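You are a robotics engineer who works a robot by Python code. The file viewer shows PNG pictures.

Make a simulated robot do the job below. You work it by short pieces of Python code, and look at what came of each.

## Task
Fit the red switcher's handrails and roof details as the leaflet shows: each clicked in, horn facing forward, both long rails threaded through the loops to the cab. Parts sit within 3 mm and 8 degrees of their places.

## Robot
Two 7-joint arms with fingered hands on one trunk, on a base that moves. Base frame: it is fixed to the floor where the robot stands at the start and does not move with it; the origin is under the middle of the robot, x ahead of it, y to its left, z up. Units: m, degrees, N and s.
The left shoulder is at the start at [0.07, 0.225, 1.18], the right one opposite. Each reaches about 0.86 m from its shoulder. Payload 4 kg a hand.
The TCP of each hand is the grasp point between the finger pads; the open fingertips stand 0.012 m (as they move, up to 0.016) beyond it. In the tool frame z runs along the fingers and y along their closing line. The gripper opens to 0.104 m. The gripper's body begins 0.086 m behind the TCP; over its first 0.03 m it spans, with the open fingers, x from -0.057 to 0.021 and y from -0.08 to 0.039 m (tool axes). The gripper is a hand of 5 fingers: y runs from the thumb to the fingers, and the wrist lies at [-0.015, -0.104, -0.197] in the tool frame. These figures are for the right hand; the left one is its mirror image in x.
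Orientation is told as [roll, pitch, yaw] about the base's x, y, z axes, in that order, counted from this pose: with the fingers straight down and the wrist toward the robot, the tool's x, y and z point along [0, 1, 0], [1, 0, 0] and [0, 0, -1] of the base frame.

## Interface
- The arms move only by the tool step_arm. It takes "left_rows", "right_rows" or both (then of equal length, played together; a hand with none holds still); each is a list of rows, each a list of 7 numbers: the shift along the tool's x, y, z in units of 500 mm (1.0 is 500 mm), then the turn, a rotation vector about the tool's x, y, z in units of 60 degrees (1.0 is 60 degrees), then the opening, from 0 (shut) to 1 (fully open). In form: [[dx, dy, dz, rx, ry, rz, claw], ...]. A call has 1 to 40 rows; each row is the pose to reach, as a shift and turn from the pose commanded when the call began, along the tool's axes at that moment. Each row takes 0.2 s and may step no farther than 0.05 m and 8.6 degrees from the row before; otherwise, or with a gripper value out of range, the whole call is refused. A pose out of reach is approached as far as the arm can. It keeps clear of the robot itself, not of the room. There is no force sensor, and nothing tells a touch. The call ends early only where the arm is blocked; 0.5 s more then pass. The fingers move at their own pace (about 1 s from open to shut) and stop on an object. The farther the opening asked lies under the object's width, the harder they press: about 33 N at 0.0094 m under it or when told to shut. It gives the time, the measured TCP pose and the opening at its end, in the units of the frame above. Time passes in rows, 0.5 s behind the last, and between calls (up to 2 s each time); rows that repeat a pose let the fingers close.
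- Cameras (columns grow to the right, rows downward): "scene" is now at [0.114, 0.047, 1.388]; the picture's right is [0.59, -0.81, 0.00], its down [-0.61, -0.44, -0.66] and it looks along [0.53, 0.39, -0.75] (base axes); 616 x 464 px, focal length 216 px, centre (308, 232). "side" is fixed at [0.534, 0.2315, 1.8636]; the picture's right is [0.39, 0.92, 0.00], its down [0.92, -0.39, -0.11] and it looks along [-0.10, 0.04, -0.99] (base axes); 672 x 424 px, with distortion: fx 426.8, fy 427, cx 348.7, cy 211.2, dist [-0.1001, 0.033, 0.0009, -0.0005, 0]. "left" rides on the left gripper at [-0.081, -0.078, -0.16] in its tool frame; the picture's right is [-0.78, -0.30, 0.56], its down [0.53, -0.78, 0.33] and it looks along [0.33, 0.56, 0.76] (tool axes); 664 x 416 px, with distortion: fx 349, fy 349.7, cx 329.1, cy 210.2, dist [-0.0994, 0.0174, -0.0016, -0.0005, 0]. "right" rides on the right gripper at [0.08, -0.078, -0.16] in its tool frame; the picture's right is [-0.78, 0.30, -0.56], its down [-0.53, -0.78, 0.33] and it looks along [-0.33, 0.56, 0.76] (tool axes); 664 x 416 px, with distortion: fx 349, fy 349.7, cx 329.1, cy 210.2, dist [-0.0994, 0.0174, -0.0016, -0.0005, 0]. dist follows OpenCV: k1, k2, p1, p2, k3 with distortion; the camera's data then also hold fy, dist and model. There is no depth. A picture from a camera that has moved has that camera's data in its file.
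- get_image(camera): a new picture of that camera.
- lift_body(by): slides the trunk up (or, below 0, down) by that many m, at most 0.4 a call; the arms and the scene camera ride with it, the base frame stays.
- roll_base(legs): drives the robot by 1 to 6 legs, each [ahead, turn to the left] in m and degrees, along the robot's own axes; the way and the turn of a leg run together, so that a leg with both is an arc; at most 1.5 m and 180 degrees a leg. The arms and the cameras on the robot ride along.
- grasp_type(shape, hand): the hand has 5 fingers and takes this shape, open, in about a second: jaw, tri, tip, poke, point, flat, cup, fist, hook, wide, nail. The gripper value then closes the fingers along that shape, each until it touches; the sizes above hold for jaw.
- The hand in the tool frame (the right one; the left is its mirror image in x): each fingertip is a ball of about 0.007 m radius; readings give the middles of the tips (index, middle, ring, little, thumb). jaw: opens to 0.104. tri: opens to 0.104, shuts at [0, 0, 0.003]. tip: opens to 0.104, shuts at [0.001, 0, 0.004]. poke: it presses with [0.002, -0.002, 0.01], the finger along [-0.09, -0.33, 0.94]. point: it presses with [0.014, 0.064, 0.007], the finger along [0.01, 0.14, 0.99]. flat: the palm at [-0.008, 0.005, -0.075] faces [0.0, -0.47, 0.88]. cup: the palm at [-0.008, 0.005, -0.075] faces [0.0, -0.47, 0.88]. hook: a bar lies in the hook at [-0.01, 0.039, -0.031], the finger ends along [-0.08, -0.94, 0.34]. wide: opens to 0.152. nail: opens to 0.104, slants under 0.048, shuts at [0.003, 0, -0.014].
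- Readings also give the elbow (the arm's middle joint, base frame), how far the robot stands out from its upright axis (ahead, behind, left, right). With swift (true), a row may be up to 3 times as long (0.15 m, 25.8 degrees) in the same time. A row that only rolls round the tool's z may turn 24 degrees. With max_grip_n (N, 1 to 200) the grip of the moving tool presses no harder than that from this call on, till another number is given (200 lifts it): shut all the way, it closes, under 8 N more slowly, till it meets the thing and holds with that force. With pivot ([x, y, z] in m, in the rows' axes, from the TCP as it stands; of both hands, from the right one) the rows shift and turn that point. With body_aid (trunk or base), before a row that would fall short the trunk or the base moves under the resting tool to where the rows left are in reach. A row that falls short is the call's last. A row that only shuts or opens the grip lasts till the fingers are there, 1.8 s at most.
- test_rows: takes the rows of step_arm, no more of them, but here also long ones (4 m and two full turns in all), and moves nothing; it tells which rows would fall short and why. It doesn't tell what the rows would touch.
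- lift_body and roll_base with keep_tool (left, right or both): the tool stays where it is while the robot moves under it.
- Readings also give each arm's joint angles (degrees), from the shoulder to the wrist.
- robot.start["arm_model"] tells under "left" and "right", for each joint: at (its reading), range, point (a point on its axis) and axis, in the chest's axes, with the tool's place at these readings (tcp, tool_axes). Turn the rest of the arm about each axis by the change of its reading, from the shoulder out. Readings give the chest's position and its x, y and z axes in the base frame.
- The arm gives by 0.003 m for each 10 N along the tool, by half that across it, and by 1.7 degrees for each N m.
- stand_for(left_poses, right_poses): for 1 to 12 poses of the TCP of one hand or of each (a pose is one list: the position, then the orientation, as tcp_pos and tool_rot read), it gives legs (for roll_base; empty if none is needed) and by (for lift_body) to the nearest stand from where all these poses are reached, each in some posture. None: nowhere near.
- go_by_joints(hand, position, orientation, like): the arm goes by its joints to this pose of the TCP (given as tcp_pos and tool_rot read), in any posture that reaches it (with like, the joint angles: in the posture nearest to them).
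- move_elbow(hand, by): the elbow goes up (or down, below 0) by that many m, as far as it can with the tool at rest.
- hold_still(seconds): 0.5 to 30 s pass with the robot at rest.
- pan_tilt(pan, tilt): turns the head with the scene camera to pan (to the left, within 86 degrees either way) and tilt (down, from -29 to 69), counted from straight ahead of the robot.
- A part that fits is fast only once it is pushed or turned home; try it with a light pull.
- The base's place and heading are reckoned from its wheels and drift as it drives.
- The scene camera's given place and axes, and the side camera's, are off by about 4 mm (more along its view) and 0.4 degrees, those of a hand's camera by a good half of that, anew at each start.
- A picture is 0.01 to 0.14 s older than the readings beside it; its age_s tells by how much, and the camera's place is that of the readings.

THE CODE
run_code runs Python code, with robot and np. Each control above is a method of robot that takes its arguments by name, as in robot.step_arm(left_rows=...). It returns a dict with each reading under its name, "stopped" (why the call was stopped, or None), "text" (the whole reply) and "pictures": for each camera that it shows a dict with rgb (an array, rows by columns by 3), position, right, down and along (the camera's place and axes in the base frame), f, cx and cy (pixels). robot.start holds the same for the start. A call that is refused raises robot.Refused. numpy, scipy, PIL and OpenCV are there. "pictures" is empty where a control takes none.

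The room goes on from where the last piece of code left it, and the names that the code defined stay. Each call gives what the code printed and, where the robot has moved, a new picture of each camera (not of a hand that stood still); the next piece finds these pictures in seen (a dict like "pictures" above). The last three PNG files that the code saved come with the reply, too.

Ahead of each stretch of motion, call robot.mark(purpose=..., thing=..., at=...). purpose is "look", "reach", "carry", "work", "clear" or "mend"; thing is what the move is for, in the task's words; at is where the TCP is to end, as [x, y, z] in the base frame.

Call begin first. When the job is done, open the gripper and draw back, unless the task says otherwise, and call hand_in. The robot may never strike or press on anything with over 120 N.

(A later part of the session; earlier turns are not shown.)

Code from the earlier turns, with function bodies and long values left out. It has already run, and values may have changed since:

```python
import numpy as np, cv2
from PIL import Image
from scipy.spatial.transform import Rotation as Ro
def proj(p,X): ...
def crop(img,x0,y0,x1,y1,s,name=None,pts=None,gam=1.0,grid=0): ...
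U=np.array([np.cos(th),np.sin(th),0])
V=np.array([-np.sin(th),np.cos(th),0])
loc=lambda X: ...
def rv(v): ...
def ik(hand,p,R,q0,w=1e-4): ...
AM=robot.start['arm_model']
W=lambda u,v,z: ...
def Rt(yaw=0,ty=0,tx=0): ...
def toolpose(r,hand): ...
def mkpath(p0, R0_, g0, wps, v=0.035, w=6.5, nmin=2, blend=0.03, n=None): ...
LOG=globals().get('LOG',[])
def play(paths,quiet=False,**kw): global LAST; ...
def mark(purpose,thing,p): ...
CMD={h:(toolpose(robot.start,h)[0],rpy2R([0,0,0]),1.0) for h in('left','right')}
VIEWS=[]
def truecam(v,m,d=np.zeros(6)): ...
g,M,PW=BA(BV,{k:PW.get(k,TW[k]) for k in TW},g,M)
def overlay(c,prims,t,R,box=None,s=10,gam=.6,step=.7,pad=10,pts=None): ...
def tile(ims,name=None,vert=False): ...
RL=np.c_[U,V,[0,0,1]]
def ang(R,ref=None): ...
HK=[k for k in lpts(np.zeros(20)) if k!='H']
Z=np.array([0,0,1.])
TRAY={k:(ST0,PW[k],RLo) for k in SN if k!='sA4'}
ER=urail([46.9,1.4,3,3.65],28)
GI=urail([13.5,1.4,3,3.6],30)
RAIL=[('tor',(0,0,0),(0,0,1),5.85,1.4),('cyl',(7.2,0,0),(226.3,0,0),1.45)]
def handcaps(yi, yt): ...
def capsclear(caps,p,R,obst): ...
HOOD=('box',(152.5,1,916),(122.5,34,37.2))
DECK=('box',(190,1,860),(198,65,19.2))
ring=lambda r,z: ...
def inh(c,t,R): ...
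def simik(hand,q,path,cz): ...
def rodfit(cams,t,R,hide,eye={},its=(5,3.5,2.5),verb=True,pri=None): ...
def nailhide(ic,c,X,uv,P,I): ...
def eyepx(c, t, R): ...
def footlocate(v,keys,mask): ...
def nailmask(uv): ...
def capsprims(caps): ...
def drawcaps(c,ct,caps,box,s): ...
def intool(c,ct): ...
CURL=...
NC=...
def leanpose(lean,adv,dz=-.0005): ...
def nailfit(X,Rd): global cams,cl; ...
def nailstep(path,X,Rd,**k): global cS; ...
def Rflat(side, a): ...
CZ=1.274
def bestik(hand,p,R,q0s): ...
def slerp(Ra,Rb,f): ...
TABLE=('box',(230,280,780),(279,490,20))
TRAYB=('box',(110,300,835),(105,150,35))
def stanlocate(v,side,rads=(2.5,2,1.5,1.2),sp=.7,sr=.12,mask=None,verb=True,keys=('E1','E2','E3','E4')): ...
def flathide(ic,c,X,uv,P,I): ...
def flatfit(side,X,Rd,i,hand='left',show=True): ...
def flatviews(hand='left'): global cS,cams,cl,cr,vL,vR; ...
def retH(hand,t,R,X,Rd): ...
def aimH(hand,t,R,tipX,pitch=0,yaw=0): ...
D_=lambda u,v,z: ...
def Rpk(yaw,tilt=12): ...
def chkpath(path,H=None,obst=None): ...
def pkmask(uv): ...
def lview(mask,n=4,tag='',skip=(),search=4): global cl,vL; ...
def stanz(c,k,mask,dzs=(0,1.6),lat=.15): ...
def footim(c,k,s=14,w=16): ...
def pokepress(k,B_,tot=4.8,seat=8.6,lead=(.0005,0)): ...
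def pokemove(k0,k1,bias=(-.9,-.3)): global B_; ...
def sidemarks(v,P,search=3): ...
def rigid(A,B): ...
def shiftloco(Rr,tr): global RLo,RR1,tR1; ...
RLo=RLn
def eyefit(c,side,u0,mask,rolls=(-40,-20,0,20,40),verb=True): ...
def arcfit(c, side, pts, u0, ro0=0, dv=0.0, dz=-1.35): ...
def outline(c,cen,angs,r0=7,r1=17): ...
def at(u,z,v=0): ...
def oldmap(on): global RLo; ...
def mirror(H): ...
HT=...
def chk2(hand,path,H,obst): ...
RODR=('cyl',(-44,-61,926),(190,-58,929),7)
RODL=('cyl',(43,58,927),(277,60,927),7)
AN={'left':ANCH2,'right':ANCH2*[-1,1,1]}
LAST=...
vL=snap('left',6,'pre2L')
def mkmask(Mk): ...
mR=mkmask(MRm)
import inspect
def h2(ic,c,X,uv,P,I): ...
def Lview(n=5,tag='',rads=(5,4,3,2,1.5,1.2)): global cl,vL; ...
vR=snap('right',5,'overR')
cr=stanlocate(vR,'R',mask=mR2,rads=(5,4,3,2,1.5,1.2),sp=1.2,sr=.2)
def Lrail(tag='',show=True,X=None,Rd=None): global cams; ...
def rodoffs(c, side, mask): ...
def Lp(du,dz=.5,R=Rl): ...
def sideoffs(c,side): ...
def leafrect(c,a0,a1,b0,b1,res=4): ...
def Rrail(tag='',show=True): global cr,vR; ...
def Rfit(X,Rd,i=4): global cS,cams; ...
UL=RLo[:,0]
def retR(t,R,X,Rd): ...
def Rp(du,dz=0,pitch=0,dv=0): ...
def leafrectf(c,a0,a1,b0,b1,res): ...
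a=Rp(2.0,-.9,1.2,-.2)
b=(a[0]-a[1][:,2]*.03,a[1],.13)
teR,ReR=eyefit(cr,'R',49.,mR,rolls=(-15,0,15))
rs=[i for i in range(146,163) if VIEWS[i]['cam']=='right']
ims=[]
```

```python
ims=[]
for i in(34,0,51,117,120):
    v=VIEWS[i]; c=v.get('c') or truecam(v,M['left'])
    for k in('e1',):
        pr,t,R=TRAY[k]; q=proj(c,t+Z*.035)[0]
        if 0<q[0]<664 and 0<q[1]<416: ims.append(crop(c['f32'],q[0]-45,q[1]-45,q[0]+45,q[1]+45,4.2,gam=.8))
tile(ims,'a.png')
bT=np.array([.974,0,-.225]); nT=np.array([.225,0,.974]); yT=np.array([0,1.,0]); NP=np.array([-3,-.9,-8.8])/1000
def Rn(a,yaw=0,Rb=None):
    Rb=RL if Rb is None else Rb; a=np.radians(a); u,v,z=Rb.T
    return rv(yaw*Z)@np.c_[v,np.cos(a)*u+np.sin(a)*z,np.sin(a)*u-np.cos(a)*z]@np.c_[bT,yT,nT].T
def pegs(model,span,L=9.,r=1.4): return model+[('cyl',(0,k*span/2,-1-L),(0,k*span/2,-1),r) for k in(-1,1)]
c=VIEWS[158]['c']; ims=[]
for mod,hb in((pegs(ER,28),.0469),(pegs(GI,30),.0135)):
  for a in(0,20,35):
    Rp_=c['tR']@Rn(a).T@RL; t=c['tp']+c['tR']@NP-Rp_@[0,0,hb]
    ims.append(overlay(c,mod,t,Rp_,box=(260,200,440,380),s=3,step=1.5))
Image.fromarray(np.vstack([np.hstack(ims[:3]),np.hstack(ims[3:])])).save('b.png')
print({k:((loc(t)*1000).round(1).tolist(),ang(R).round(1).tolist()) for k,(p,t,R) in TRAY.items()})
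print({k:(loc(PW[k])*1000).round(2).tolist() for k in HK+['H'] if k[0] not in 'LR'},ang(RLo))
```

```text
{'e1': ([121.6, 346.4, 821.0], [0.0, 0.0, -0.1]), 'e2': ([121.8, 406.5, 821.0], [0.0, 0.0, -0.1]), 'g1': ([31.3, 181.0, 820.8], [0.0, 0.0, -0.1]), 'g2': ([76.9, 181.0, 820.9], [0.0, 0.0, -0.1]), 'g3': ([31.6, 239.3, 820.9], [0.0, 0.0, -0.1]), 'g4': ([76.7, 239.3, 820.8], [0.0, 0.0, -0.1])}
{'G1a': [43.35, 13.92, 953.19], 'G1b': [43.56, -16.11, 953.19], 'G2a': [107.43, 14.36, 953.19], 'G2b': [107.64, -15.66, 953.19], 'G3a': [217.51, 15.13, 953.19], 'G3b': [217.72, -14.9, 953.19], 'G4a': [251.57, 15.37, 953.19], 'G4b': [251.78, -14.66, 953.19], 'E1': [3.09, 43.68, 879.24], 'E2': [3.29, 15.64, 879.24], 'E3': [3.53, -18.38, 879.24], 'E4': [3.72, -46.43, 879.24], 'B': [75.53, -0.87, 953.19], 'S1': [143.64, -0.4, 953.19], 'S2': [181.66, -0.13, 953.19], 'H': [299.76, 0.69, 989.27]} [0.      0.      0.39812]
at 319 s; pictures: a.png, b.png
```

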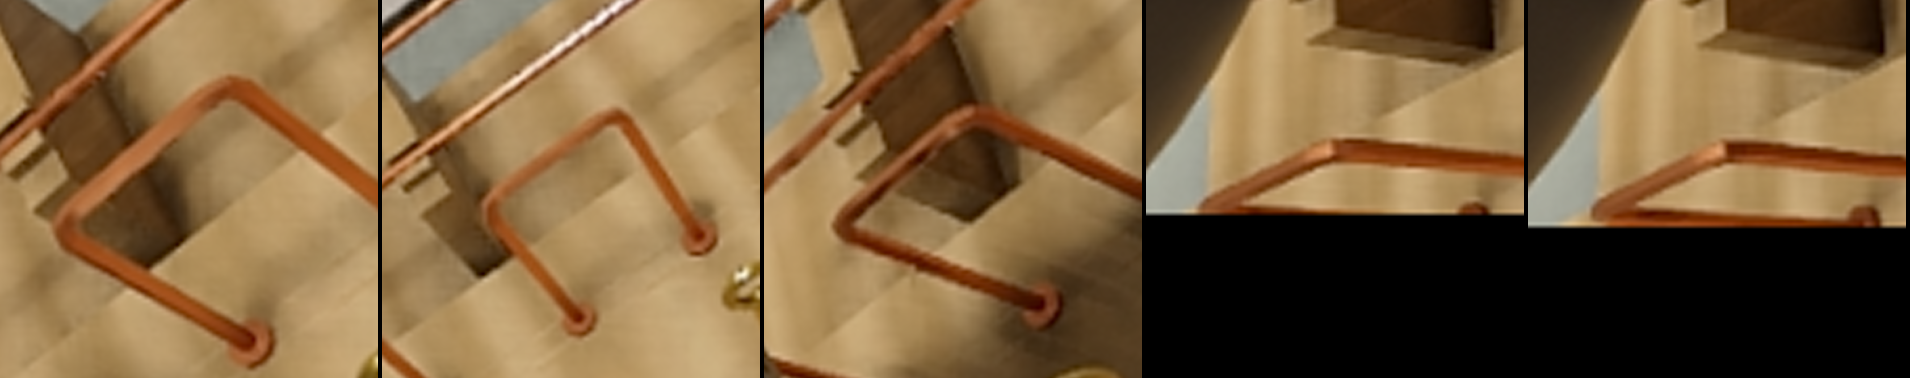

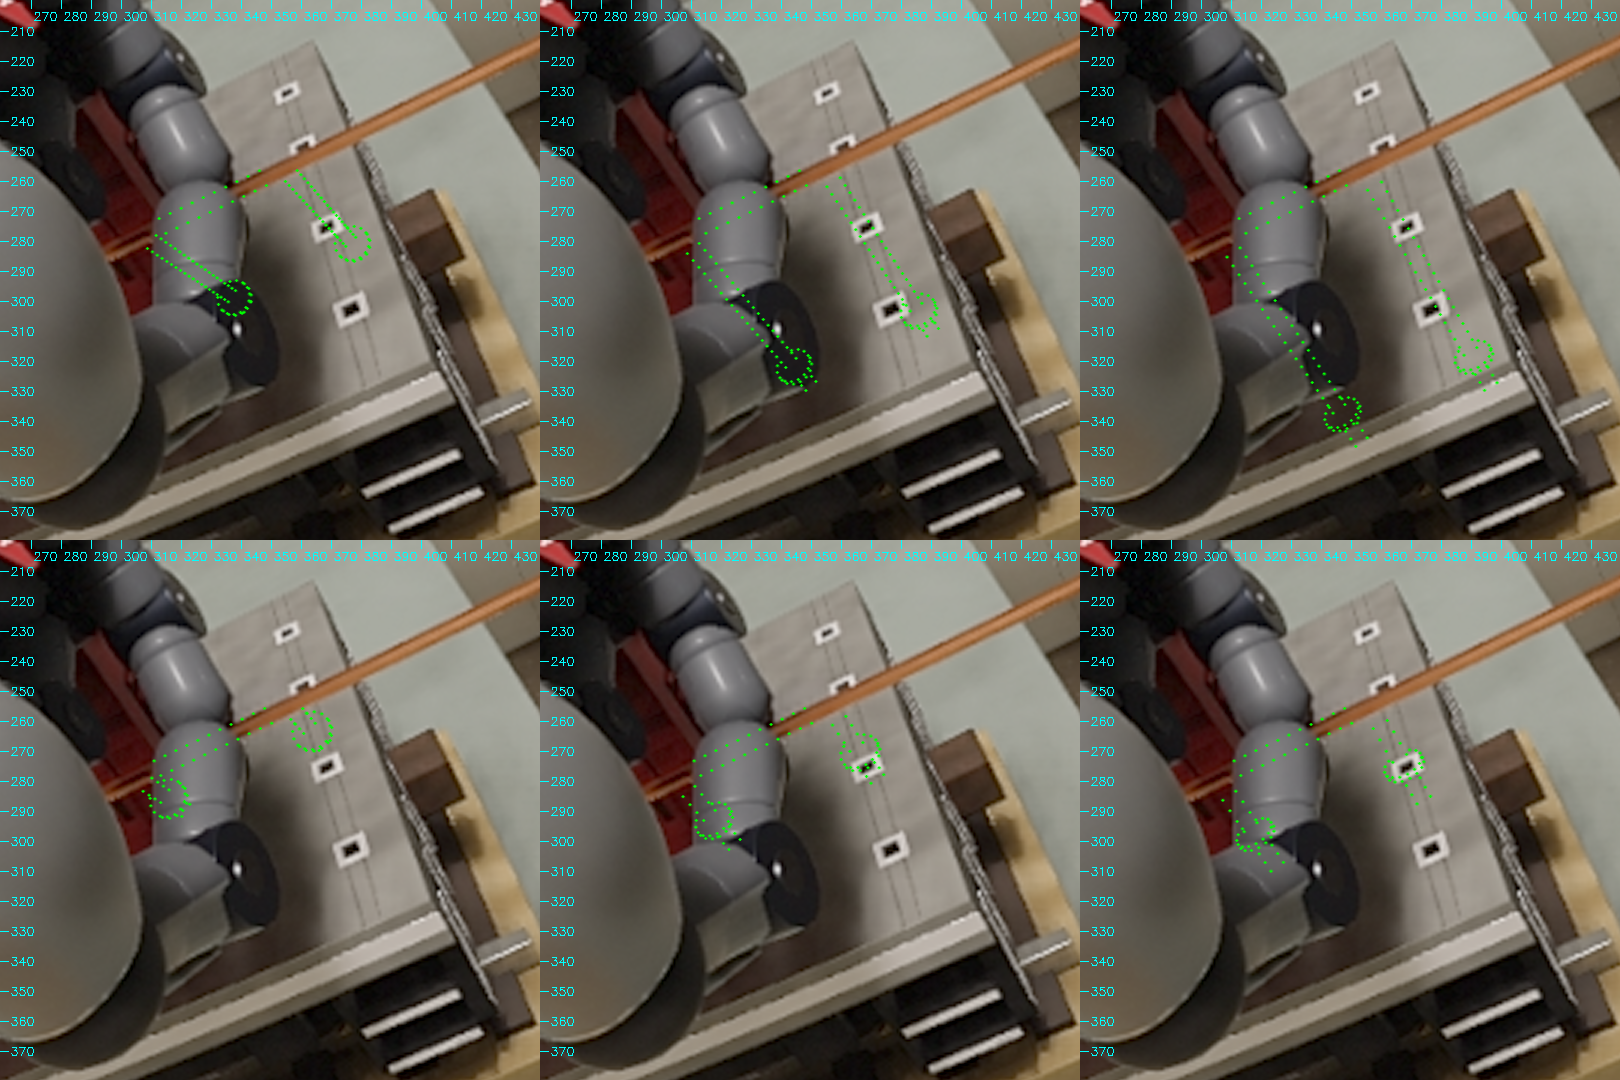

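```python
def nailcaps(op=0):
    # op: each tip's way out from shut, mm
    A=lambda *a:np.array(a,float)
    I=[A(-3.5,5.5+op,-13.3),A(-3,22+op*.9,-19),A(-4,36+op*.5,-35),A(-14,33,-82)]
    T=[A(-2,-7.5-op,-15),A(-1,-22-op*.9,-22),A(2,-30-op*.6,-45),A(5,-28,-75),A(8,-35,-110)]
    return [(I[0],I[1],7.5),(I[1],I[1],8.8),(I[1],I[2],9),(I[2],I[3],10),(T[0],T[1],7.5),(T[1],T[1],10),(T[1],T[2],10),(T[2],T[3],15),(T[3],T[4],20)]+CURL
CAB=[('box',(330,1,930),(52.4,65,50)),('box',(330,1,984.7),(56.3,67,4.7))]; LIGHT=('box',(28,-1,940),(3,9,9))
def holemid(a,b): return (PW[a]+PW[b])/2
for nm,X in(('E34',holemid('E3','E4')+Z*.0479),('E12',holemid('E1','E2')+Z*.0479),('G4',holemid('G4a','G4b')+Z*.0145),('G3',holemid('G3a','G3b')+Z*.0145)):
    for a in(0,15,25,30,35,40,45):
        R=Rn(a,Rb=RLo); p=X-R@NP
        print(nm,a,[capsclear(nailcaps(op),p,R,[HOOD,LIGHT]+CAB).round(1).tolist() for op in(0,4)])
print(LAST['left_joint angles'],LAST['right_joint angles'])
```

```text
E34 0 [[-13.8, -8.6, 226.8, 222.5], [-13.8, -8.6, 225.1, 222.5]]
E34 15 [[-7.5, -2.7, 235.0, 231.8], [-9.0, -2.7, 233.1, 229.9]]
E34 25 [[-1.6, 2.4, 241.4, 237.9], [-3.7, 2.4, 239.6, 236.1]]
E34 30 [[1.1, 4.8, 244.9, 241.3], [-1.3, 4.8, 243.2, 239.5]]
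E34 35 [[3.7, 7.4, 248.6, 244.9], [1.2, 7.4, 246.9, 243.2]]
E34 40 [[6.2, 10.0, 252.3, 248.6], [3.5, 10.0, 250.8, 247.0]]
E34 45 [[8.2, 12.7, 255.8, 252.4], [5.7, 12.7, 253.3, 250.8]]
E12 0 [[-10.7, 15.1, 227.2, 222.9], [-11.1, 15.1, 225.5, 222.9]]
E12 15 [[-7.1, 15.2, 235.5, 232.3], [-8.6, 15.1, 233.5, 230.3]]
E12 25 [[-1.2, 15.6, 241.9, 238.4], [-3.3, 15.2, 240.1, 236.5]]
E12 30 [[1.6, 16.0, 245.4, 241.7], [-0.8, 15.4, 243.6, 240.0]]
E12 35 [[4.1, 16.6, 249.0, 245.3], [1.7, 15.8, 247.3, 243.6]]
E12 40 [[6.6, 17.3, 252.7, 249.0], [3.9, 16.5, 251.2, 247.4]]
E12 45 [[8.7, 18.2, 256.3, 252.8], [6.1, 17.4, 253.7, 251.2]]
G4 0 [[11.5, 183.7, -8.0, -13.4], [11.5, 181.4, -9.6, -13.4]]
G4 15 [[10.9, 172.4, -1.8, -9.2], [9.9, 171.5, -3.9, -11.1]]
G4 25 [[6.8, 156.5, 2.3, -4.4], [5.3, 156.5, 1.0, -7.0]]
G4 30 [[4.7, 148.1, 4.5, -2.3], [2.9, 148.1, 3.4, -4.9]]
G4 35 [[2.5, 139.9, 6.7, -0.0], [0.5, 139.9, 5.8, -2.8]]
G4 40 [[0.4, 132.2, 8.9, 1.9], [-1.9, 132.2, 8.2, -0.4]]
G4 45 [[-1.7, 125.0, 11.0, 4.0], [-4.2, 125.0, 10.6, 2.1]]
G3 0 [[11.5, 151.1, 16.7, 9.6], [11.5, 148.9, 15.0, 7.7]]
G3 15 [[10.9, 141.0, 28.1, 20.0], [9.9, 138.6, 26.7, 18.5]]
G3 25 [[6.8, 128.5, 34.5, 27.7], [5.3, 128.5, 31.9, 26.0]]
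G3 30 [[4.7, 120.2, 36.8, 31.1], [2.9, 120.2, 34.1, 28.8]]
G3 35 [[2.5, 111.8, 38.8, 33.7], [0.5, 111.8, 36.4, 31.1]]
G3 40 [[0.4, 103.6, 40.9, 35.9], [-1.9, 103.6, 38.7, 33.3]]
G3 45 [[-1.7, 95.9, 43.0, 38.0], [-4.2, 95.9, 41.1, 35.6]]
[17.9, 51.5, -66.6, 130.4, -13.1, -63.3, -108.8] [7.7, 16.6, -30.7, 111.7, -144.3, 60.9, -18.2]
at 319 s; pictures: none, as the robot has not moved
```

```python
AE=38
Rg=Rn(AE); Re=Rn(AE,Rb=RLo)
bar=lambda k,h:TRAY[k][1]+Z*h
pg=bar('e1',.0469)-Rg@NP; ph=pg-Rg@nT*.065
p,R,g_=CMD['left']
wl=[(W(-5,120,950),slerp(R,Rg,.2),.3),(W(55,270,945),slerp(R,Rg,.8),.6),(ph,Rg,.8)]
pathL=mkpath(p,R,g_,wl,v=.04,blend=[.03,.08])
print(loc(ph)*1000); chk2('left',pathL,HT if 0 else handcaps(14,-16),[HOOD,DECK,TABLE,TRAYB,RODL])
X34=holemid('E3','E4')+Z*.0479; X12=holemid('E1','E2')+Z*.0479
full=pathL+mkpath(*pathL[-1],[(pg,Rg,.1)])+mkpath(pg,Rg,0,[(pg+Z*.05,Rg,0),(X34-Re@NP+Z*.05-U*.02,Re,0),(X34-Re@NP,Re,0)])
sim=simik('left',LAST['left_joint angles'],full,CZ)
for k in(len(pathL)-1,len(pathL)+3,-8,-1): print(sim[k][0].round(0),sim[k][1].round(2))
print(np.array(AM['left']['range']).tolist())
# right viewing pose
def camat(hand,p,R):
    v=dict(vR if hand=='right' else vL); v['te']=(p,R); return truecam(v,M[hand])
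for yaw,P in((60,(-55,-120,975)),(65,(-60,-115,970)),(60,(-70,-135,985)),(55,(-75,-130,985))):
    c=camat('right',W(*P),Rflat('R',yaw)); ks=['E1','E2','E3','E4','G1a','G1b','B','G2b','S1','S2','G3a','G4a','H']
    uv=proj(c,[PW[k] for k in ks]+[X34,X12]); print(yaw,P,(loc(c['position'])*1000).round(),{k:q.round().astype(int).tolist() for k,q in zip(ks+['b34','b12'],uv)})
```

```text
[ 88.03577067 347.35555319 912.31837895]
left 36 q min [  18.   52.  -89.  116.  -59.  -74. -207.] max [  29.   88.  -67.  140.  -13.  -58. -109.] end [  27.   88.  -89.  116.  -59.  -58. -207.] elbow [0.08 0.55 1.25] lowest elbow 1.07
  min clear [31. 23. 89. 22.  9.]
   left hand would fall short: row 23, 24, 25, 26, 27, 28, 29, 30, 31, 32, 33, 34, 35, 36 (row 23: joint 3, 7 at its end (1 is at the shoulder); short by 0.008 m and 5.0 degrees; another posture of the arm reaches the last pose; with body_aid the robot 
[  27.   88.  -89.  116.  -59.  -58. -207.] [0.08 0.55 1.25]
[  28.   79.  -88.  103.  -61.  -54. -204.] [0.11 0.55 1.2 ]
[  33.   49.  -86.  130.  -39.  -90. -254.] [0.2  0.46 1.08]
[  34.   26.  -87.  114.  -41.  -95. -258.] [0.24 0.35 1.02]
[[-66.0, 170.0], [-23.0, 147.0], [-147.0, 147.0], [2.0, 144.0], [-164.0, 164.0], [-115.0, 115.0], [-172.0, 172.0]]
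60 (-55, -120, 975) [ -65. -300. 1053.] {'E1': [286, 242], 'E2': [286, 229], 'E3': [285, 211], 'E4': [285, 194], 'G1a': [218, 279], 'G1b': [212, 265], 'B': [183, 261], 'G2b': [148, 243], 'S1': [121, 238], 'S2': [88, 226], 'G3a': [67, 223], 'G4a': [41, 213], 'H': [-29, 219], 'b34': [265, 246], 'b12': [269, 275]}
65 (-60, -115, 970) [ -55. -295. 1048.] {'E1': [268, 236], 'E2': [269, 223], 'E3': [270, 205], 'E4': [271, 187], 'G1a': [197, 272], 'G1b': [191, 258], 'B': [161, 252], 'G2b': [124, 231], 'S1': [94, 225], 'S2': [59, 211], 'G3a': [35, 206], 'G4a': [7, 194], 'H': [-72, 197], 'b34': [248, 240], 'b12': [250, 269]}
60 (-70, -135, 985) [ -80. -315. 1063.] {'E1': [277, 238], 'E2': [276, 225], 'E3': [275, 207], 'E4': [274, 191], 'G1a': [211, 271], 'G1b': [205, 258], 'B': [179, 254], 'G2b': [145, 237], 'S1': [120, 233], 'S2': [89, 222], 'G3a': [69, 219], 'G4a': [45, 210], 'H': [-21, 215], 'b34': [255, 239], 'b12': [260, 268]}
55 (-75, -130, 985) [-101. -308. 1063.] {'E1': [286, 241], 'E2': [283, 228], 'E3': [280, 210], 'E4': [277, 193], 'G1a': [219, 276], 'G1b': [211, 262], 'B': [187, 260], 'G2b': [154, 244], 'S1': [131, 242], 'S2': [102, 232], 'G3a': [84, 231], 'G4a': [62, 223], 'H': [1, 230], 'b34': [259, 242], 'b12': [268, 271]}
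at 319 s; pictures: scene, side
```

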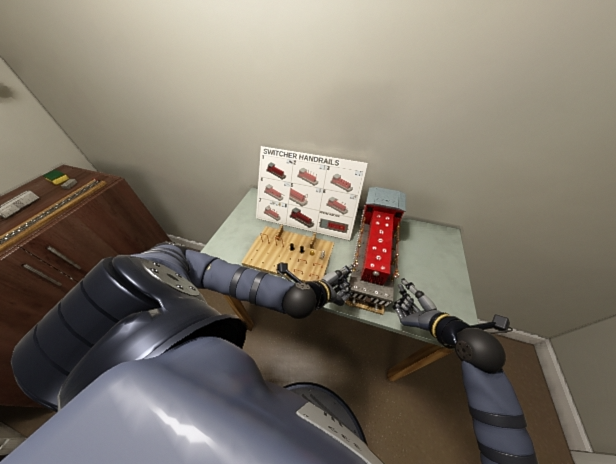

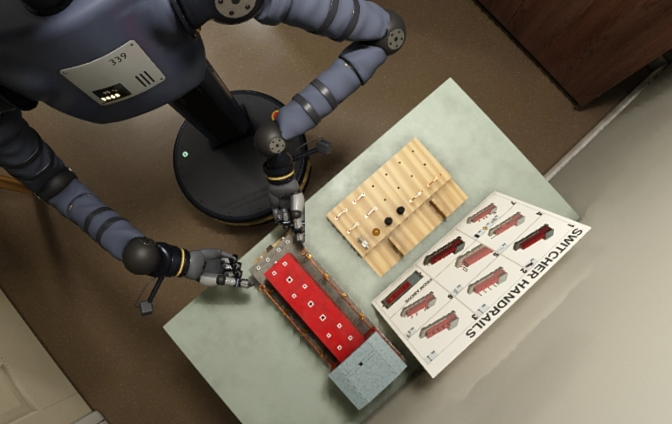

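```python
last=None
for cm,r_ in LOG:
    q=np.round(r_['left_joint angles']).astype(int); p,R,_=cm['left']
    if last is None or np.abs(q-last).max()>25:
        print(r_['time_s'],(loc(p)*1000).round(),'z',(RL.T@R[:,2]).round(2),'y',(RL.T@R[:,1]).round(2),q.tolist()); last=q
print(CZ,LAST.get('chest position'),[k for k in LAST.keys()])
```

```text
5.2 [ 31. 418. 915.] z [ 0.  0. -1.] y [1. 0. 0.] [58, 114, -83, 130, 50, -39, 59]
19.3 [242. -57. 956.] z [ 0.1   0.24 -0.97] y [0.94 0.29 0.17] [96, 3, -112, 56, 60, -87, 91]
32.5 [ 33. 377. 873.] z [ 0.11  0.26 -0.96] y [0.99 0.07 0.13] [99, 98, -131, 138, 15, -72, 80]
38.7 [182. -57. 949.] z [ 0.09  0.27 -0.96] y [0.98 0.15 0.13] [94, 8, -106, 74, 55, -93, 92]
49.3 [ 79. 422. 873.] z [ 0.04  0.25 -0.97] y [0.99 0.09 0.06] [96, 98, -120, 126, 29, -63, 68]
55.8 [122. -57. 948.] z [ 0.03  0.26 -0.97] y [0.99 0.13 0.06] [96, 10, -106, 86, 60, -96, 98]
68.3 [ 79. 377. 873.] z [ 0.04  0.25 -0.97] y [0.99 0.09 0.06] [95, 91, -121, 128, 28, -70, 76]
74.4 [ 62. -57. 948.] z [ 0.03  0.26 -0.97] y [0.99 0.1  0.06] [103, 8, -112, 96, 68, -96, 109]
90.5 [ 34. 333. 872.] z [ 0.1  -0.11 -0.99] y [0.99 0.09 0.09] [97, 104, -126, 136, 24, -51, 84]
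95.6 [242.  62. 948.] z [ 0.12 -0.11 -0.99] y [0.99 0.1  0.1 ] [96, 40, -106, 93, 49, -66, 93]
105.9 [ 79. 334. 872.] z [ 0.07 -0.13 -0.99] y [0.99 0.12 0.05] [90, 97, -115, 128, 33, -49, 84]
110.7 [182.  63. 948.] z [ 0.07 -0.13 -0.99] y [0.99 0.14 0.05] [97, 44, -105, 106, 50, -74, 101]
120.1 [ 34. 289. 872.] z [ 0.04 -0.12 -0.99] y [0.99 0.1  0.03] [87, 94, -114, 138, 29, -60, 92]
124.4 [122.  63. 948.] z [ 0.04 -0.12 -0.99] y [0.99 0.1  0.03] [95, 46, -103, 117, 50, -80, 104]
132.6 [ 79. 289. 872.] z [ 0.04 -0.12 -0.99] y [0.99 0.1  0.03] [86, 89, -110, 130, 34, -57, 88]
137.1 [ 62.  63. 948.] z [ 0.04 -0.12 -0.99] y [0.99 0.1  0.03] [96, 45, -103, 127, 49, -87, 113]
146.0 [168. 252. 915.] z [-0.21  0.   -0.98] y [ 0.98 -0.01 -0.21] [96, 69, -105, 104, 68, -66, 60]
161.3 [-125.  -58.  932.] z [-0.    0.21 -0.98] y [-0.   -0.98 -0.21] [96, 26, -101, 125, 77, -58, 32]
167.5 [ 11. -57. 930.] z [ 0.13  0.2  -0.97] y [-0.02 -0.98 -0.21] [95, 30, -102, 107, 82, -56, 5]
177.5 [166. 253. 845.] z [ 0.14 -0.   -0.99] y [ 0.99 -0.    0.14] [75, 68, -109, 109, 18, -53, 96]
185.3 [-120.   62.  933.] z [ 0.1  -0.37 -0.92] y [-0.04 -0.93  0.37] [63, 74, -100, 142, 40, -17, 12]
188.2 [-170.   30.  865.] z [ 0.  0. -1.] y [ 0.14 -0.99 -0.  ] [53, 49, -95, 141, 28, -58, 36]
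197.9 [-67.  32. 362.] z [ 0. -0. -1.] y [ 0.14 -0.99 -0.  ] [21, 43, -58, 113, 45, -50, -7]
203.0 [-64.  31.   4.] z [ 0. -0. -1.] y [ 0.14 -0.99 -0.  ] [18, 34, -65, 85, 49, -30, -22]
218.2 [-190.   20.  533.] z [ 0. -0. -1.] y [ 0.47 -0.88 -0.  ] [2, 32, -57, 141, 5, -80, 24]
225.9 [-81.  59. 921.] z [-0.23 -0.05 -0.97] y [-0.01 -1.    0.06] [25, 50, -45, 120, 79, -63, -21]
230.9 [-13.  55. 921.] z [-0.23 -0.49 -0.84] y [-0.01 -0.86  0.5 ] [14, 46, -30, 101, 110, -57, -64]
241.1 [-107.   81.  920.] z [ 0.71 -0.71 -0.  ] y [-0.  0. -1.] [-9, 55, -62, 139, -32, -53, -115]
249.9 [  7.  62. 929.] z [ 0.71 -0.7  -0.03] y [-0.05 -0.   -1.  ] [12, 55, -58, 131, -2, -49, -124]
267.8 [ 63.  60. 953.] z [ 0.05 -0.2  -0.98] y [ 0.25 -0.94  0.21] [16, 33, -15, 112, 62, -72, -29]
276.1 [183.  61. 948.] z [ 0.05 -0.2  -0.98] y [ 0.25 -0.94  0.21] [33, 28, -17, 83, 68, -72, -44]
283.2 [ 41.  60. 949.] z [ 0.05 -0.2  -0.98] y [ 0.25 -0.94  0.21] [12, 33, -15, 116, 60, -71, -27]
300.1 [ 24.  72. 926.] z [ 0.85 -0.52 -0.  ] y [-0. -0. -1.] [17, 51, -67, 130, -15, -62, -108]
1.274 [0.0002, -0.0006, 1.2724] ['stopped', 'text', 'time_s', 'left_tcp_pos', 'left_tool_rot', 'left_gripper_width', 'left_shape', 'left_fingertips', 'left_joint angles', 'left_elbow', 'right_tcp_pos', 'right_tool_rot', 'right_gripper_width', 'right_shape', 'right_fingertips', 'right_joint angles', 'right_elbow', "right joints allow a turn about the tool's z of", 'trunk travel left (down, up)', 'robot x, y, heading', 'stands out', 'chest position', 'chest axes', 'head pan, tilt', 'pictures']
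at 319 s; pictures: none, as the robot has not moved
```

```python
def rollpath(p0,R0_,g0,P,R1,g1,sign,n,blend=.05,delay=0.,gdelay=0.):
    # positions through P; the fingers swing by the short way while the hand rolls in the given sense
    pos=mkpath(p0,np.eye(3),0,[(q,np.eye(3),0) for q in P],n=n,blend=blend)
    ax=np.cross(R0_[:,2],R1[:,2]); sw=np.degrees(np.arctan2(np.linalg.norm(ax),R0_[:,2]@R1[:,2]))*ax/np.linalg.norm(ax)
    th=np.degrees(Ro.from_matrix((rv(sw)@R0_).T@R1).as_rotvec())[2]
    if th*sign<0: th+=360*sign
    t=np.linspace(0,1,401); sp=np.clip(np.minimum((t-delay)/.15,(1-t)/.2),0,1); sp=sp*sp*(3-2*sp); c=np.cumsum(sp); c/=c[-1]
    f=np.interp(np.arange(1,n+1)/n,t,c); print('swing',np.linalg.norm(sw).round(),'roll',round(th))
    return [(q,rv(sw*k)@R0_@rv([0,0,th*k]),g0+(g1-g0)*max(0,(k-gdelay)/(1-gdelay))) for (q,_,_),k in zip(pos,f)]
def steps(path,hand):
    P=[CMD[hand]]+list(path); return max(np.linalg.norm(a[0]-b[0]) for a,b in zip(P,P[1:]))*1000,max(np.degrees(Ro.from_matrix(a[1].T@b[1]).magnitude()) for a,b in zip(P,P[1:]))
p,R,g_=CMD['left']
for sg in(1,-1):
    pathL=rollpath(p,R,g_,[W(10,110,965),W(70,280,960),ph],Rg,.6,sg,34,blend=[.03,.08],delay=.03,gdelay=.5); print(steps(pathL,'left'))
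    full=pathL+mkpath(*pathL[-1],[(pg,Rg,.1)]); n1=len(full); full+=mkpath(pg,Rg,0,[(pg+Z*.05,Rg,0),(X34-Re@NP+Z*.05-U*.02,Re,0),(X34-Re@NP,Re,0)])
    sim=simik('left',LAST['left_joint angles'],full,CZ); Q=np.array([q for q,_ in sim]); print(Q.min(0).round(),Q.max(0).round())
    for k in(10,20,len(pathL)-1,n1-1,-8,-1): print(sim[k][0].round(0),sim[k][1].round(2))
```

```text
swing 50.0 roll 159
(np.float64(11.759549655760136), np.float64(6.175694252922029))
[  18.   25. -100.  102.  -60. -105. -258.] [  43.   88.  -67.  138.  -11.  -54. -109.]
[  28.   52.  -75.  138.  -12. -100. -143.] [0.18 0.47 1.09]
[  36.   70.  -92.  132.  -30.  -96. -184.] [0.15 0.53 1.17]
[  38.   88. -100.  116.  -59.  -58. -207.] [0.09 0.55 1.25]
[  38.   78. -100.  102.  -60.  -56. -202.] [0.12 0.54 1.2 ]
[  42.   49.  -95.  130.  -36.  -93. -250.] [0.23 0.46 1.1 ]
[  41.   26.  -95.  114.  -36. -100. -253.] [0.27 0.35 1.04]
swing 50.0 roll -201
(np.float64(11.759549655760136), np.float64(7.656658551961805))
[ -26.   17.  -67.  102.  -13.  -63. -109.] [ 18.  91. -28. 136. 137.  79. -29.]
[ 11.  81. -51. 132.  21. -12. -73.] [0.09 0.55 1.21]
[-23.  91. -32. 113.  63.  43. -43.] [0.08 0.55 1.26]
[-25.  86. -34. 116. 120.  55. -29.] [0.07 0.55 1.24]
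[-17.  71. -33. 102. 114.  42. -32.] [0.05 0.53 1.16]
[  1.  38. -49. 130. 134.  71. -94.] [0.09 0.42 1.01]
[  7.  18. -58. 114. 124.  75. -97.] [0.12 0.31 0.96]
at 319 s; pictures: none, as the robot has not moved
```

```python
pathL=rollpath(p,R,g_,[W(0,115,965),W(60,280,965),ph],Rg,.6,-1,34,blend=[.03,.08],delay=.03,gdelay=.5); print(steps(pathL,'left'))
chk2('left',pathL,handcaps(14,-16)+CURL,[HOOD,DECK,TABLE,TRAYB,RODL])
print([capsclear(handcaps(14,-16)+CURL,a,b,[HOOD,DECK,TRAYB,RODL]).round().astype(int).tolist() for a,b,_ in pathL[:16:2]])
sim=simik('left',LAST['left_joint angles'],pathL,CZ); print(np.array([q for q,_ in sim])[::2].round())
pr_,Rr_,gr=CMD['right']; a_now=cr['tp']+cr['tR']@AN['right']
tgt=lambda du:teR+UL*du/1000+Z*.0001
n0=pr_+tgt(-12.5)-a_now; n1=pr_+tgt(-8.2)-a_now
print(RL.T@(n0-pr_)*1000)
RV1=Rflat('R',62); PV1=W(-58,-120,975)
CM=dict(CMD)
pathR=mkpath(n1,Rr_,0,[(n1-UL*.02-V*.012,Rr_,0),(PV1,RV1,0)],v=.03,blend=.015)
chk2('right',mkpath(pr_,Rr_,gr,[(n0,Rr_,0),(n1,Rr_,0)])+pathR,mirror(handcaps(5,-8)+CURL),[HOOD,DECK,TABLE,RODR])
```

```text
swing 50.0 roll -201
(np.float64(11.989451065780049), np.float64(7.656658551961805))
left 34 q min [ -55.   16.  -67.  113.  -13.  -63. -109.] max [ 18.  84.  29. 137.  64.  29. -14.] end [-30.  16.  29. 116.  54. -20. -18.] elbow [-0.07  0.33  0.99] lowest elbow 0.99
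  min clear [31. 18. 83. 22.  9.]
   every row is in reach
[[31, 18, 50, 9], [36, 24, 51, 12], [44, 38, 58, 18], [58, 55, 68, 27], [77, 75, 76, 46], [95, 93, 77, 67], [114, 111, 80, 87], [134, 130, 83, 108]]
[[  18.   52.  -67.  130.  -13.  -63. -109.]
 [  17.   53.  -66.  132.  -11.  -62. -107.]
 [  17.   58.  -63.  134.   -4.  -55. -102.]
 [  16.   66.  -59.  137.    6.  -44.  -93.]
 [  12.   75.  -54.  137.   13.  -29.  -82.]
 [   6.   82.  -49.  133.   14.  -12.  -67.]
 [ -20.   84.  -22.  129.    7.    2.  -47.]
 [ -43.   82.   -0.  124.   17.   13.  -44.]
 [ -52.   80.    8.  120.   24.   21.  -37.]
 [ -55.   77.   11.  117.   29.   27.  -30.]
 [ -55.   73.   12.  115.   36.   29.  -23.]
 [ -55.   68.   12.  114.   43.   28.  -18.]
 [ -53.   63.   13.  113.   50.   24.  -14.]
 [ -48.   53.   14.  114.   58.   16.  -15.]
 [ -41.   36.   20.  115.   64.   -1.  -21.]
 [ -33.   20.   27.  116.   58.  -17.  -20.]
 [ -30.   16.   29.  116.   54.  -20.  -18.]]
[10.68747901 16.15245303 -0.9748335 ]
right 11 q min [   7.   13.  -32.  108. -146.   61.  -47.] max [  11.   36.  -25.  116. -103.   67.  -18.] end [  11.   36.  -25.  115. -103.   67.  -47.] elbow [ 0.14 -0.41  1.01] lowest elbow 0.96
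  min clear [ 19.  12.  84. -15.]
   every row is in reach
at 319 s; pictures: scene, side
```

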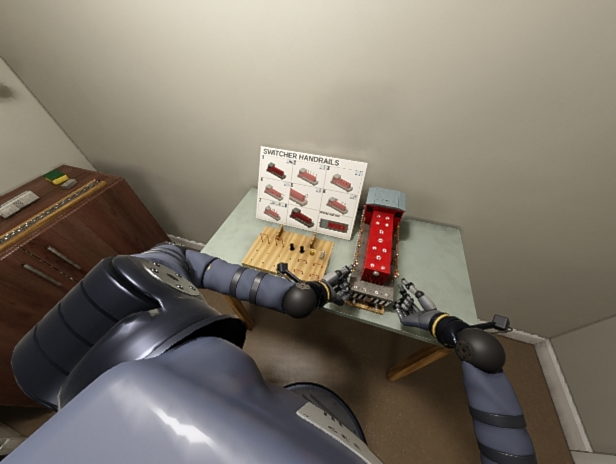

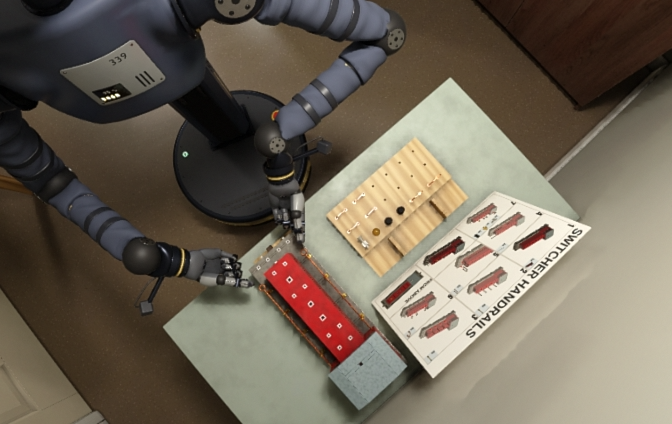

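```python
rg=np.array(AM['left']['range'],float)
def tour(q0,poses):
    path=[poses[0]]
    for a,b in zip(poses,poses[1:]): path+=mkpath(*a,[b],v=.03)
    sim=simik('left',q0,path,CZ); Q=np.array([q for q,_ in sim]); E=np.array([e for _,e in sim])
    return Q,E
Rg4=Rn(30); 
poses=[(ph,Rg,0),(pg,Rg,0),(pg+Z*.06,Rg,0),(X34-Re@NP+Z*.05,Re,0),(X34-Re@NP,Re,0),(X34-Re@NP+Z*.05,Re,0),(bar('e2',.0469)-Rg@NP,Rg,0),(X12-Re@NP,Re,0),(bar('g1',.0135)-Rg4@NP,Rg4,0),(holemid('G4a','G4b')+Z*.03,Rg4,0),(bar('g2',.0135)-Rg4@NP,Rg4,0),(holemid('G1a','G1b')+Z*.03,Rg4,0)]
rng=np.random.default_rng(0); sols=[]
for it in range(120):
    q0=rng.uniform(rg[:,0],rg[:,1]); q,e,m=ik('left',ph-[0,0,CZ],Rg,q0,w=1e-7)
    if e<1e-3 and m>5 and abs(q[5])>25 and not any(np.abs(q-s).max()<14 for s in sols): sols.append(q)
for q in sorted(sols,key=lambda q:(q[5]>0,q[2])):
    Q,E=tour(q,poses); mg=np.minimum(Q-rg[:,0],rg[:,1]-Q).min(0)
    print(q.round().astype(int).tolist(),'elbow',E[0].round(2),'margins',mg.round().astype(int).tolist(),'min|q6|',np.abs(Q[:,5]).min().round(),'elbow z min',E[:,2].min().round(2),'y min',E[:,1].min().round(2))
```

```text
[71, 87, -133, 116, -59, -60, 154] elbow [0.09 0.55 1.25] margins [86, 44, 9, 14, 99, 3, -1] min|q6| 54.0 elbow z min 1.11 y min 0.33
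[45, 88, -107, 116, -59, -59, 153] elbow [0.09 0.55 1.25] margins [101, 48, 38, 14, 96, 9, 2] min|q6| 52.0 elbow z min 1.06 y min 0.35
[8, 88, -70, 116, -59, -57, 152] elbow [0.08 0.55 1.24] margins [74, 47, 72, 14, 93, 23, 4] min|q6| 50.0 elbow z min 0.99 y min 0.34
[-18, 87, -42, 116, -60, -56, 151] elbow [0.07 0.55 1.24] margins [48, 41, 86, 14, 90, 31, 6] min|q6| 44.0 elbow z min 0.96 y min 0.31
[-34, 85, -25, 116, -60, -54, 150] elbow [0.07 0.55 1.23] margins [32, 39, 90, 14, 88, 33, 8] min|q6| 39.0 elbow z min 0.96 y min 0.3
[-49, 67, 3, 116, -62, -37, 137] elbow [-0.01  0.53  1.17] margins [17, 37, 93, 14, 84, 35, 10] min|q6| 30.0 elbow z min 0.95 y min 0.29
[-27, 11, 32, 116, 59, -25, -26] elbow [-0.06  0.3   0.98] margins [31, -36, 115, 14, 90, 76, 133] min|q6| 2.0 elbow z min 0.95 y min -0.06
[-12, -8, 49, 116, 62, -48, -48] elbow [0.02 0.2  0.95] margins [29, -48, 98, 14, 88, 67, 103] min|q6| 8.0 elbow z min 0.94 y min -0.09
[58, -15, 120, 116, 28, -103, -99] elbow [0.34 0.16 1.09] margins [69, -67, 3, 14, 99, 12, 38] min|q6| 35.0 elbow z min 1.06 y min -0.11
[70, -6, 133, 116, 15, -109, -114] elbow [0.37 0.2  1.15] margins [45, -44, -40, 14, 104, 6, 28] min|q6| 38.0 elbow z min 1.1 y min -0.08
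[68, 87, -131, 116, 121, 60, -26] elbow [0.09 0.55 1.25] margins [88, 44, 12, 14, -21, 3, 111] min|q6| 54.0 elbow z min 1.1 y min 0.33
[8, 88, -69, 116, 121, 57, -28] elbow [0.08 0.55 1.24] margins [74, 47, 72, 14, -9, 23, 77] min|q6| 50.0 elbow z min 0.99 y min 0.34
[-14, 87, -46, 116, 120, 56, -29] elbow [0.08 0.55 1.24] margins [52, 42, 84, 14, -5, 30, 67] min|q6| 46.0 elbow z min 0.97 y min 0.32
[-39, 84, -19, 116, 119, 53, -31] elbow [0.06 0.55 1.23] margins [27, 38, 91, 14, -4, 34, 61] min|q6| 37.0 elbow z min 0.96 y min 0.3
[-21, 3, 38, 116, -118, 34, 143] elbow [-0.04  0.25  0.96] margins [30, -37, 109, 14, -33, 76, 10] min|q6| 7.0 elbow z min 0.95 y min -0.06
[2, -16, 63, 116, -122, 62, 122] elbow [0.09 0.15 0.95] margins [32, -66, 84, 14, -26, 53, 35] min|q6| 29.0 elbow z min 0.94 y min -0.11
[159, 93, 142, 116, 120, 56, -29] elbow [0.07 0.55 1.24] margins [-49, -15, 2, 14, -5, 31, 64] min|q6| 43.0 elbow z min 0.96 y min 0.31
at 319 s; pictures: none, as the robot has not moved
```

```python
def tour2(q0,poses,cz=None):
    q=np.array(q0,float); cz=CZ if cz is None else cz; prev=poses[0][1:]
    for nm,*b in poses:
        path=mkpath(*prev,[tuple(b)],v=.03) if prev[0] is not b[0] else [tuple(b)]
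        sim=simik('left',q,path,cz); Q=np.array([a for a,_ in sim]); q=Q[-1]; prev=tuple(b)
        print('  %-6s'%nm,q.round().astype(int).tolist(),'elbow',sim[-1][1].round(2),'worst margin',np.minimum(Q-rg[:,0],rg[:,1]-Q).min().round())
def gp(k,a): R=Rn(a); return (bar(k,.0135)-R@NP,R,0)
def gq(k,a): R=Rn(a); return (holemid(k+'a',k+'b')+Z*.025-R@NP,R,0)
poses=[('hover',ph,Rg,0),('e1',pg,Rg,0),('E34',X34-Re@NP,Re,0),('e2',bar('e2',.0469)-Rg@NP,Rg,0),('E12',X12-Re@NP,Re,0),('g4',*gp('g4',35)),('G4',*gq('G4',35)),('g3',*gp('g3',15)),('G3',*gq('G3',15)),('g2',*gp('g2',15)),('G2',*gq('G2',15)),('g1',*gp('g1',15)),('G1',*gq('G1',15)),('horn',W(120,176,840),Rt(0),0),('H',W(300,0,1010),Rt(0),0)]
for q0 in([20,88,-82,116,-59,-58,152],[-5,88,-55,116,120,56,-28]):
    tour2(q0,poses); print()
```

```text
hover  [20, 88, -82, 116, -59, -58, 152] elbow [0.08 0.55 1.25] worst margin 20.0
  e1     [22, 78, -81, 102, -62, -53, 156] elbow [0.1  0.54 1.2 ] worst margin 16.0
  E34    [29, 25, -82, 114, -44, -92, 98] elbow [0.22 0.35 1.01] worst margin 17.0
  e2     [20, 82, -81, 96, -70, -52, 169] elbow [0.09 0.55 1.22] worst margin 3.0
  E12    [26, 37, -81, 122, -45, -90, 101] elbow [0.19 0.41 1.03] worst margin 4.0
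  g4     [21, 66, -81, 108, -52, -62, 137] elbow [0.13 0.52 1.13] worst margin 22.0
  G4     [52, 34, -73, 90, -14, -61, 98] elbow [0.3  0.39 1.11] worst margin 35.0
  g3     [23, 73, -80, 119, -27, -53, 124] elbow [0.12 0.53 1.17] worst margin 25.0
  G3     [58, 36, -72, 95, 15, -67, 87] elbow [0.31 0.4  1.13] worst margin 24.0
  g2     [29, 62, -77, 114, -16, -55, 114] elbow [0.16 0.51 1.13] worst margin 30.0
  G2     [50, 37, -72, 115, 7, -83, 93] elbow [0.28 0.41 1.1 ] worst margin 25.0
  g1     [25, 64, -80, 120, -22, -61, 117] elbow [0.14 0.51 1.13] worst margin 22.0
  G1     [45, 35, -73, 125, 1, -93, 95] elbow [0.27 0.4  1.08] worst margin 17.0
  horn   [41, 55, -73, 107, 19, -66, 83] elbow [0.21 0.49 1.13] worst margin 19.0
  H      [72, 20, -67, 60, 37, -74, 57] elbow [0.37 0.32 1.19] worst margin 38.0

  hover  [-5, 87, -55, 116, 120, 57, -28] elbow [0.08 0.55 1.24] worst margin 28.0
  e1     [-1, 76, -53, 102, 116, 48, -28] elbow [0.08 0.54 1.18] worst margin 32.0
  E34    [14, 21, -66, 114, 128, 81, -92] elbow [0.15 0.33 0.97] worst margin 23.0
  e2     [-5, 81, -53, 96, 108, 48, -13] elbow [0.08 0.55 1.21] worst margin 22.0
  E12    [9, 32, -63, 122, 128, 78, -89] elbow [0.12 0.38 0.99] worst margin 20.0
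  g4     [0, 62, -55, 108, 125, 54, -50] elbow [0.08 0.51 1.1 ] worst margin 22.0
  G4     [41, 29, -56, 90, 162, 58, -95] elbow [0.27 0.37 1.06] worst margin 2.0
  g3     [1, 70, -54, 119, 155, 50, -65] elbow [0.08 0.53 1.14] worst margin -1.0
  G3     [47, 31, -55, 95, 190, 70, -105] elbow [0.29 0.38 1.08] worst margin -26.0
  g2     [11, 58, -55, 113, 165, 52, -79] elbow [0.12 0.5  1.09] worst margin -25.0
  G2     [37, 32, -56, 115, 181, 84, -99] elbow [0.25 0.39 1.05] worst margin -17.0
  g1     [6, 60, -57, 120, 159, 57, -74] elbow [0.1 0.5 1.1] worst margin -17.0
  G1     [31, 30, -58, 125, 174, 93, -98] elbow [0.23 0.38 1.03] worst margin -10.0
  horn   [26, 50, -52, 106, 196, 70, -108] elbow [0.18 0.47 1.08] worst margin -32.0
  H      [66, 16, -52, 60, 205, 78, -130] elbow [0.37 0.3  1.15] worst margin -41.0
at 319 s; pictures: none, as the robot has not moved
```

```python
from scipy.spatial.transform import RotationSpline
def turnpath(c0,P,Rs,g1,n=None,blend=.05,gdelay=0.,wmax=7.8):
    p0,R0_,g0=c0; rs=Ro.from_matrix([R0_]+list(Rs)); L=np.r_[0,np.cumsum(np.degrees((rs[:-1].inv()*rs[1:]).magnitude()))]
    sp=RotationSpline(L,rs); ss=np.linspace(0,L[-1],300); rr=sp(ss); arc=np.r_[0,np.cumsum(np.degrees((rr[:-1].inv()*rr[1:]).magnitude()))]
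    if n is None: n=int(np.ceil(arc[-1]/wmax*1.2))
    t=np.linspace(0,1,401); w=np.clip(np.minimum(t/.15,(1-t)/.2),0,1); w=w*w*(3-2*w)*.93+.07; c=np.r_[0,np.cumsum(w[1:])]; c/=c[-1]; f=np.interp(np.arange(1,n+1)/n,t,c)
    Rr=sp(np.interp(f*arc[-1],arc,ss)).as_matrix(); pos=mkpath(p0,np.eye(3),0,[(q,np.eye(3),0) for q in P],n=n,blend=blend)
    return [(q[0],R,g0+(g1-g0)*max(0,(k-gdelay)/(1-gdelay))) for q,R,k in zip(pos,Rr,f)]
for mid in([Rpk(-70,20),Rn(5,yaw=-20)],[Rpk(-75,35),Rn(8,yaw=-25)]):
    pathL=turnpath(CMD['left'],[W(10,100,965),W(75,230,975),ph],mid+[Rg],.6,blend=[.03,.08],gdelay=.5); print(steps(pathL,'left'))
    chk2('left',pathL,handcaps(14,-16)+CURL,[HOOD,DECK,TABLE,TRAYB,RODL])
    sim=simik('left',LAST['left_joint angles'],pathL,CZ); print(np.array([q for q,_ in sim])[::4].round())
    print([capsclear(handcaps(14,-16)+CURL,a,b,[HOOD,DECK,TRAYB,RODL]).round().astype(int).tolist() for a,b,_ in pathL[:16:2]])
```

```text
(np.float64(10.18120488573175), np.float64(7.646883681188163))
left 40 q min [   5.   52.  -89.  107.  -59.  -65. -110.] max [ 32.  95. -34. 138. 148. -14. 153.] end [ 27.  88. -89. 116. -59. -58. 153.] elbow [0.08 0.55 1.25] lowest elbow 1.07
  min clear [31. 18. 84. 22.  9.]
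   left hand would fall short: row 33, 34, 35, 36, 37, 38, 39, 40 (row 33: joint 3, 5 at its end (1 is at the shoulder); short by 0.003 m and 3.0 degrees; another posture of the arm reaches the last pose; with body_aid the robot looks for a place from w
[[  18.   52.  -66.  130.  -13.  -63. -108.]
 [  18.   52.  -61.  134.    0.  -65. -100.]
 [  21.   61.  -49.  137.   34.  -59.  -88.]
 [  21.   74.  -42.  128.   79.  -41.  -95.]
 [  16.   79.  -37.  114.  122.  -39. -109.]
 [   9.   83.  -34.  107.  144.  -36. -103.]
 [   9.   89.  -38.  108.  143.  -25.  -75.]
 [   7.   92.  -38.  111.  102.  -18.   -8.]
 [  30.   95.  -75.  119.  -23.  -22.  124.]
 [  29.   90.  -88.  117.  -57.  -52.  151.]]
[[31, 18, 51, 9], [34, 23, 56, 11], [38, 35, 66, 15], [46, 49, 78, 21], [58, 67, 85, 31], [73, 83, 86, 48], [88, 96, 85, 66], [104, 110, 87, 82]]
(np.float64(9.932874491849503), np.float64(7.7097846418664595))
left 41 q min [ -47.   52.  -66.   94.  -12.  -63. -146.] max [ 28. 114. -11. 136. 179.  51.  -8.] end [-44.  82. -12. 116. 119.  51. -32.] elbow [0.05 0.55 1.22] lowest elbow 1.07
  min clear [31. 18. 84. 22.  9.]
   left hand would fall short: row 30, 31, 32 (row 30: joint 7 at its end (1 is at the shoulder); short by 0.001 m and 39.0 degrees; another posture of the arm reaches the last pose; with body_aid the robot looks for a place from which the rows are in r
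[[  18.   52.  -66.  130.  -12.  -63. -108.]
 [  19.   54.  -61.  134.    3.  -62. -101.]
 [  24.   67.  -53.  135.   43.  -46.  -96.]
 [  27.   78.  -51.  121.  109.  -34. -131.]
 [  20.   77.  -45.  104.  150.  -49. -146.]
 [  15.   77.  -44.   94.  169.  -54. -136.]
 [  12.   85.  -46.   99.  179.  -39. -118.]
 [  12.   92.  -46.  106.  158.  -19.  -74.]
 [ -37.  114.  -21.  116.  124.   26.   -9.]
 [ -46.   95.  -15.  117.  124.   51.  -26.]
 [ -44.   82.  -12.  116.  119.   51.  -32.]]
[[31, 18, 51, 9], [34, 23, 56, 11], [38, 34, 65, 15], [45, 48, 76, 22], [57, 67, 85, 29], [71, 82, 87, 47], [87, 95, 86, 64], [103, 110, 89, 81]]
at 319 s; pictures: scene, side
```

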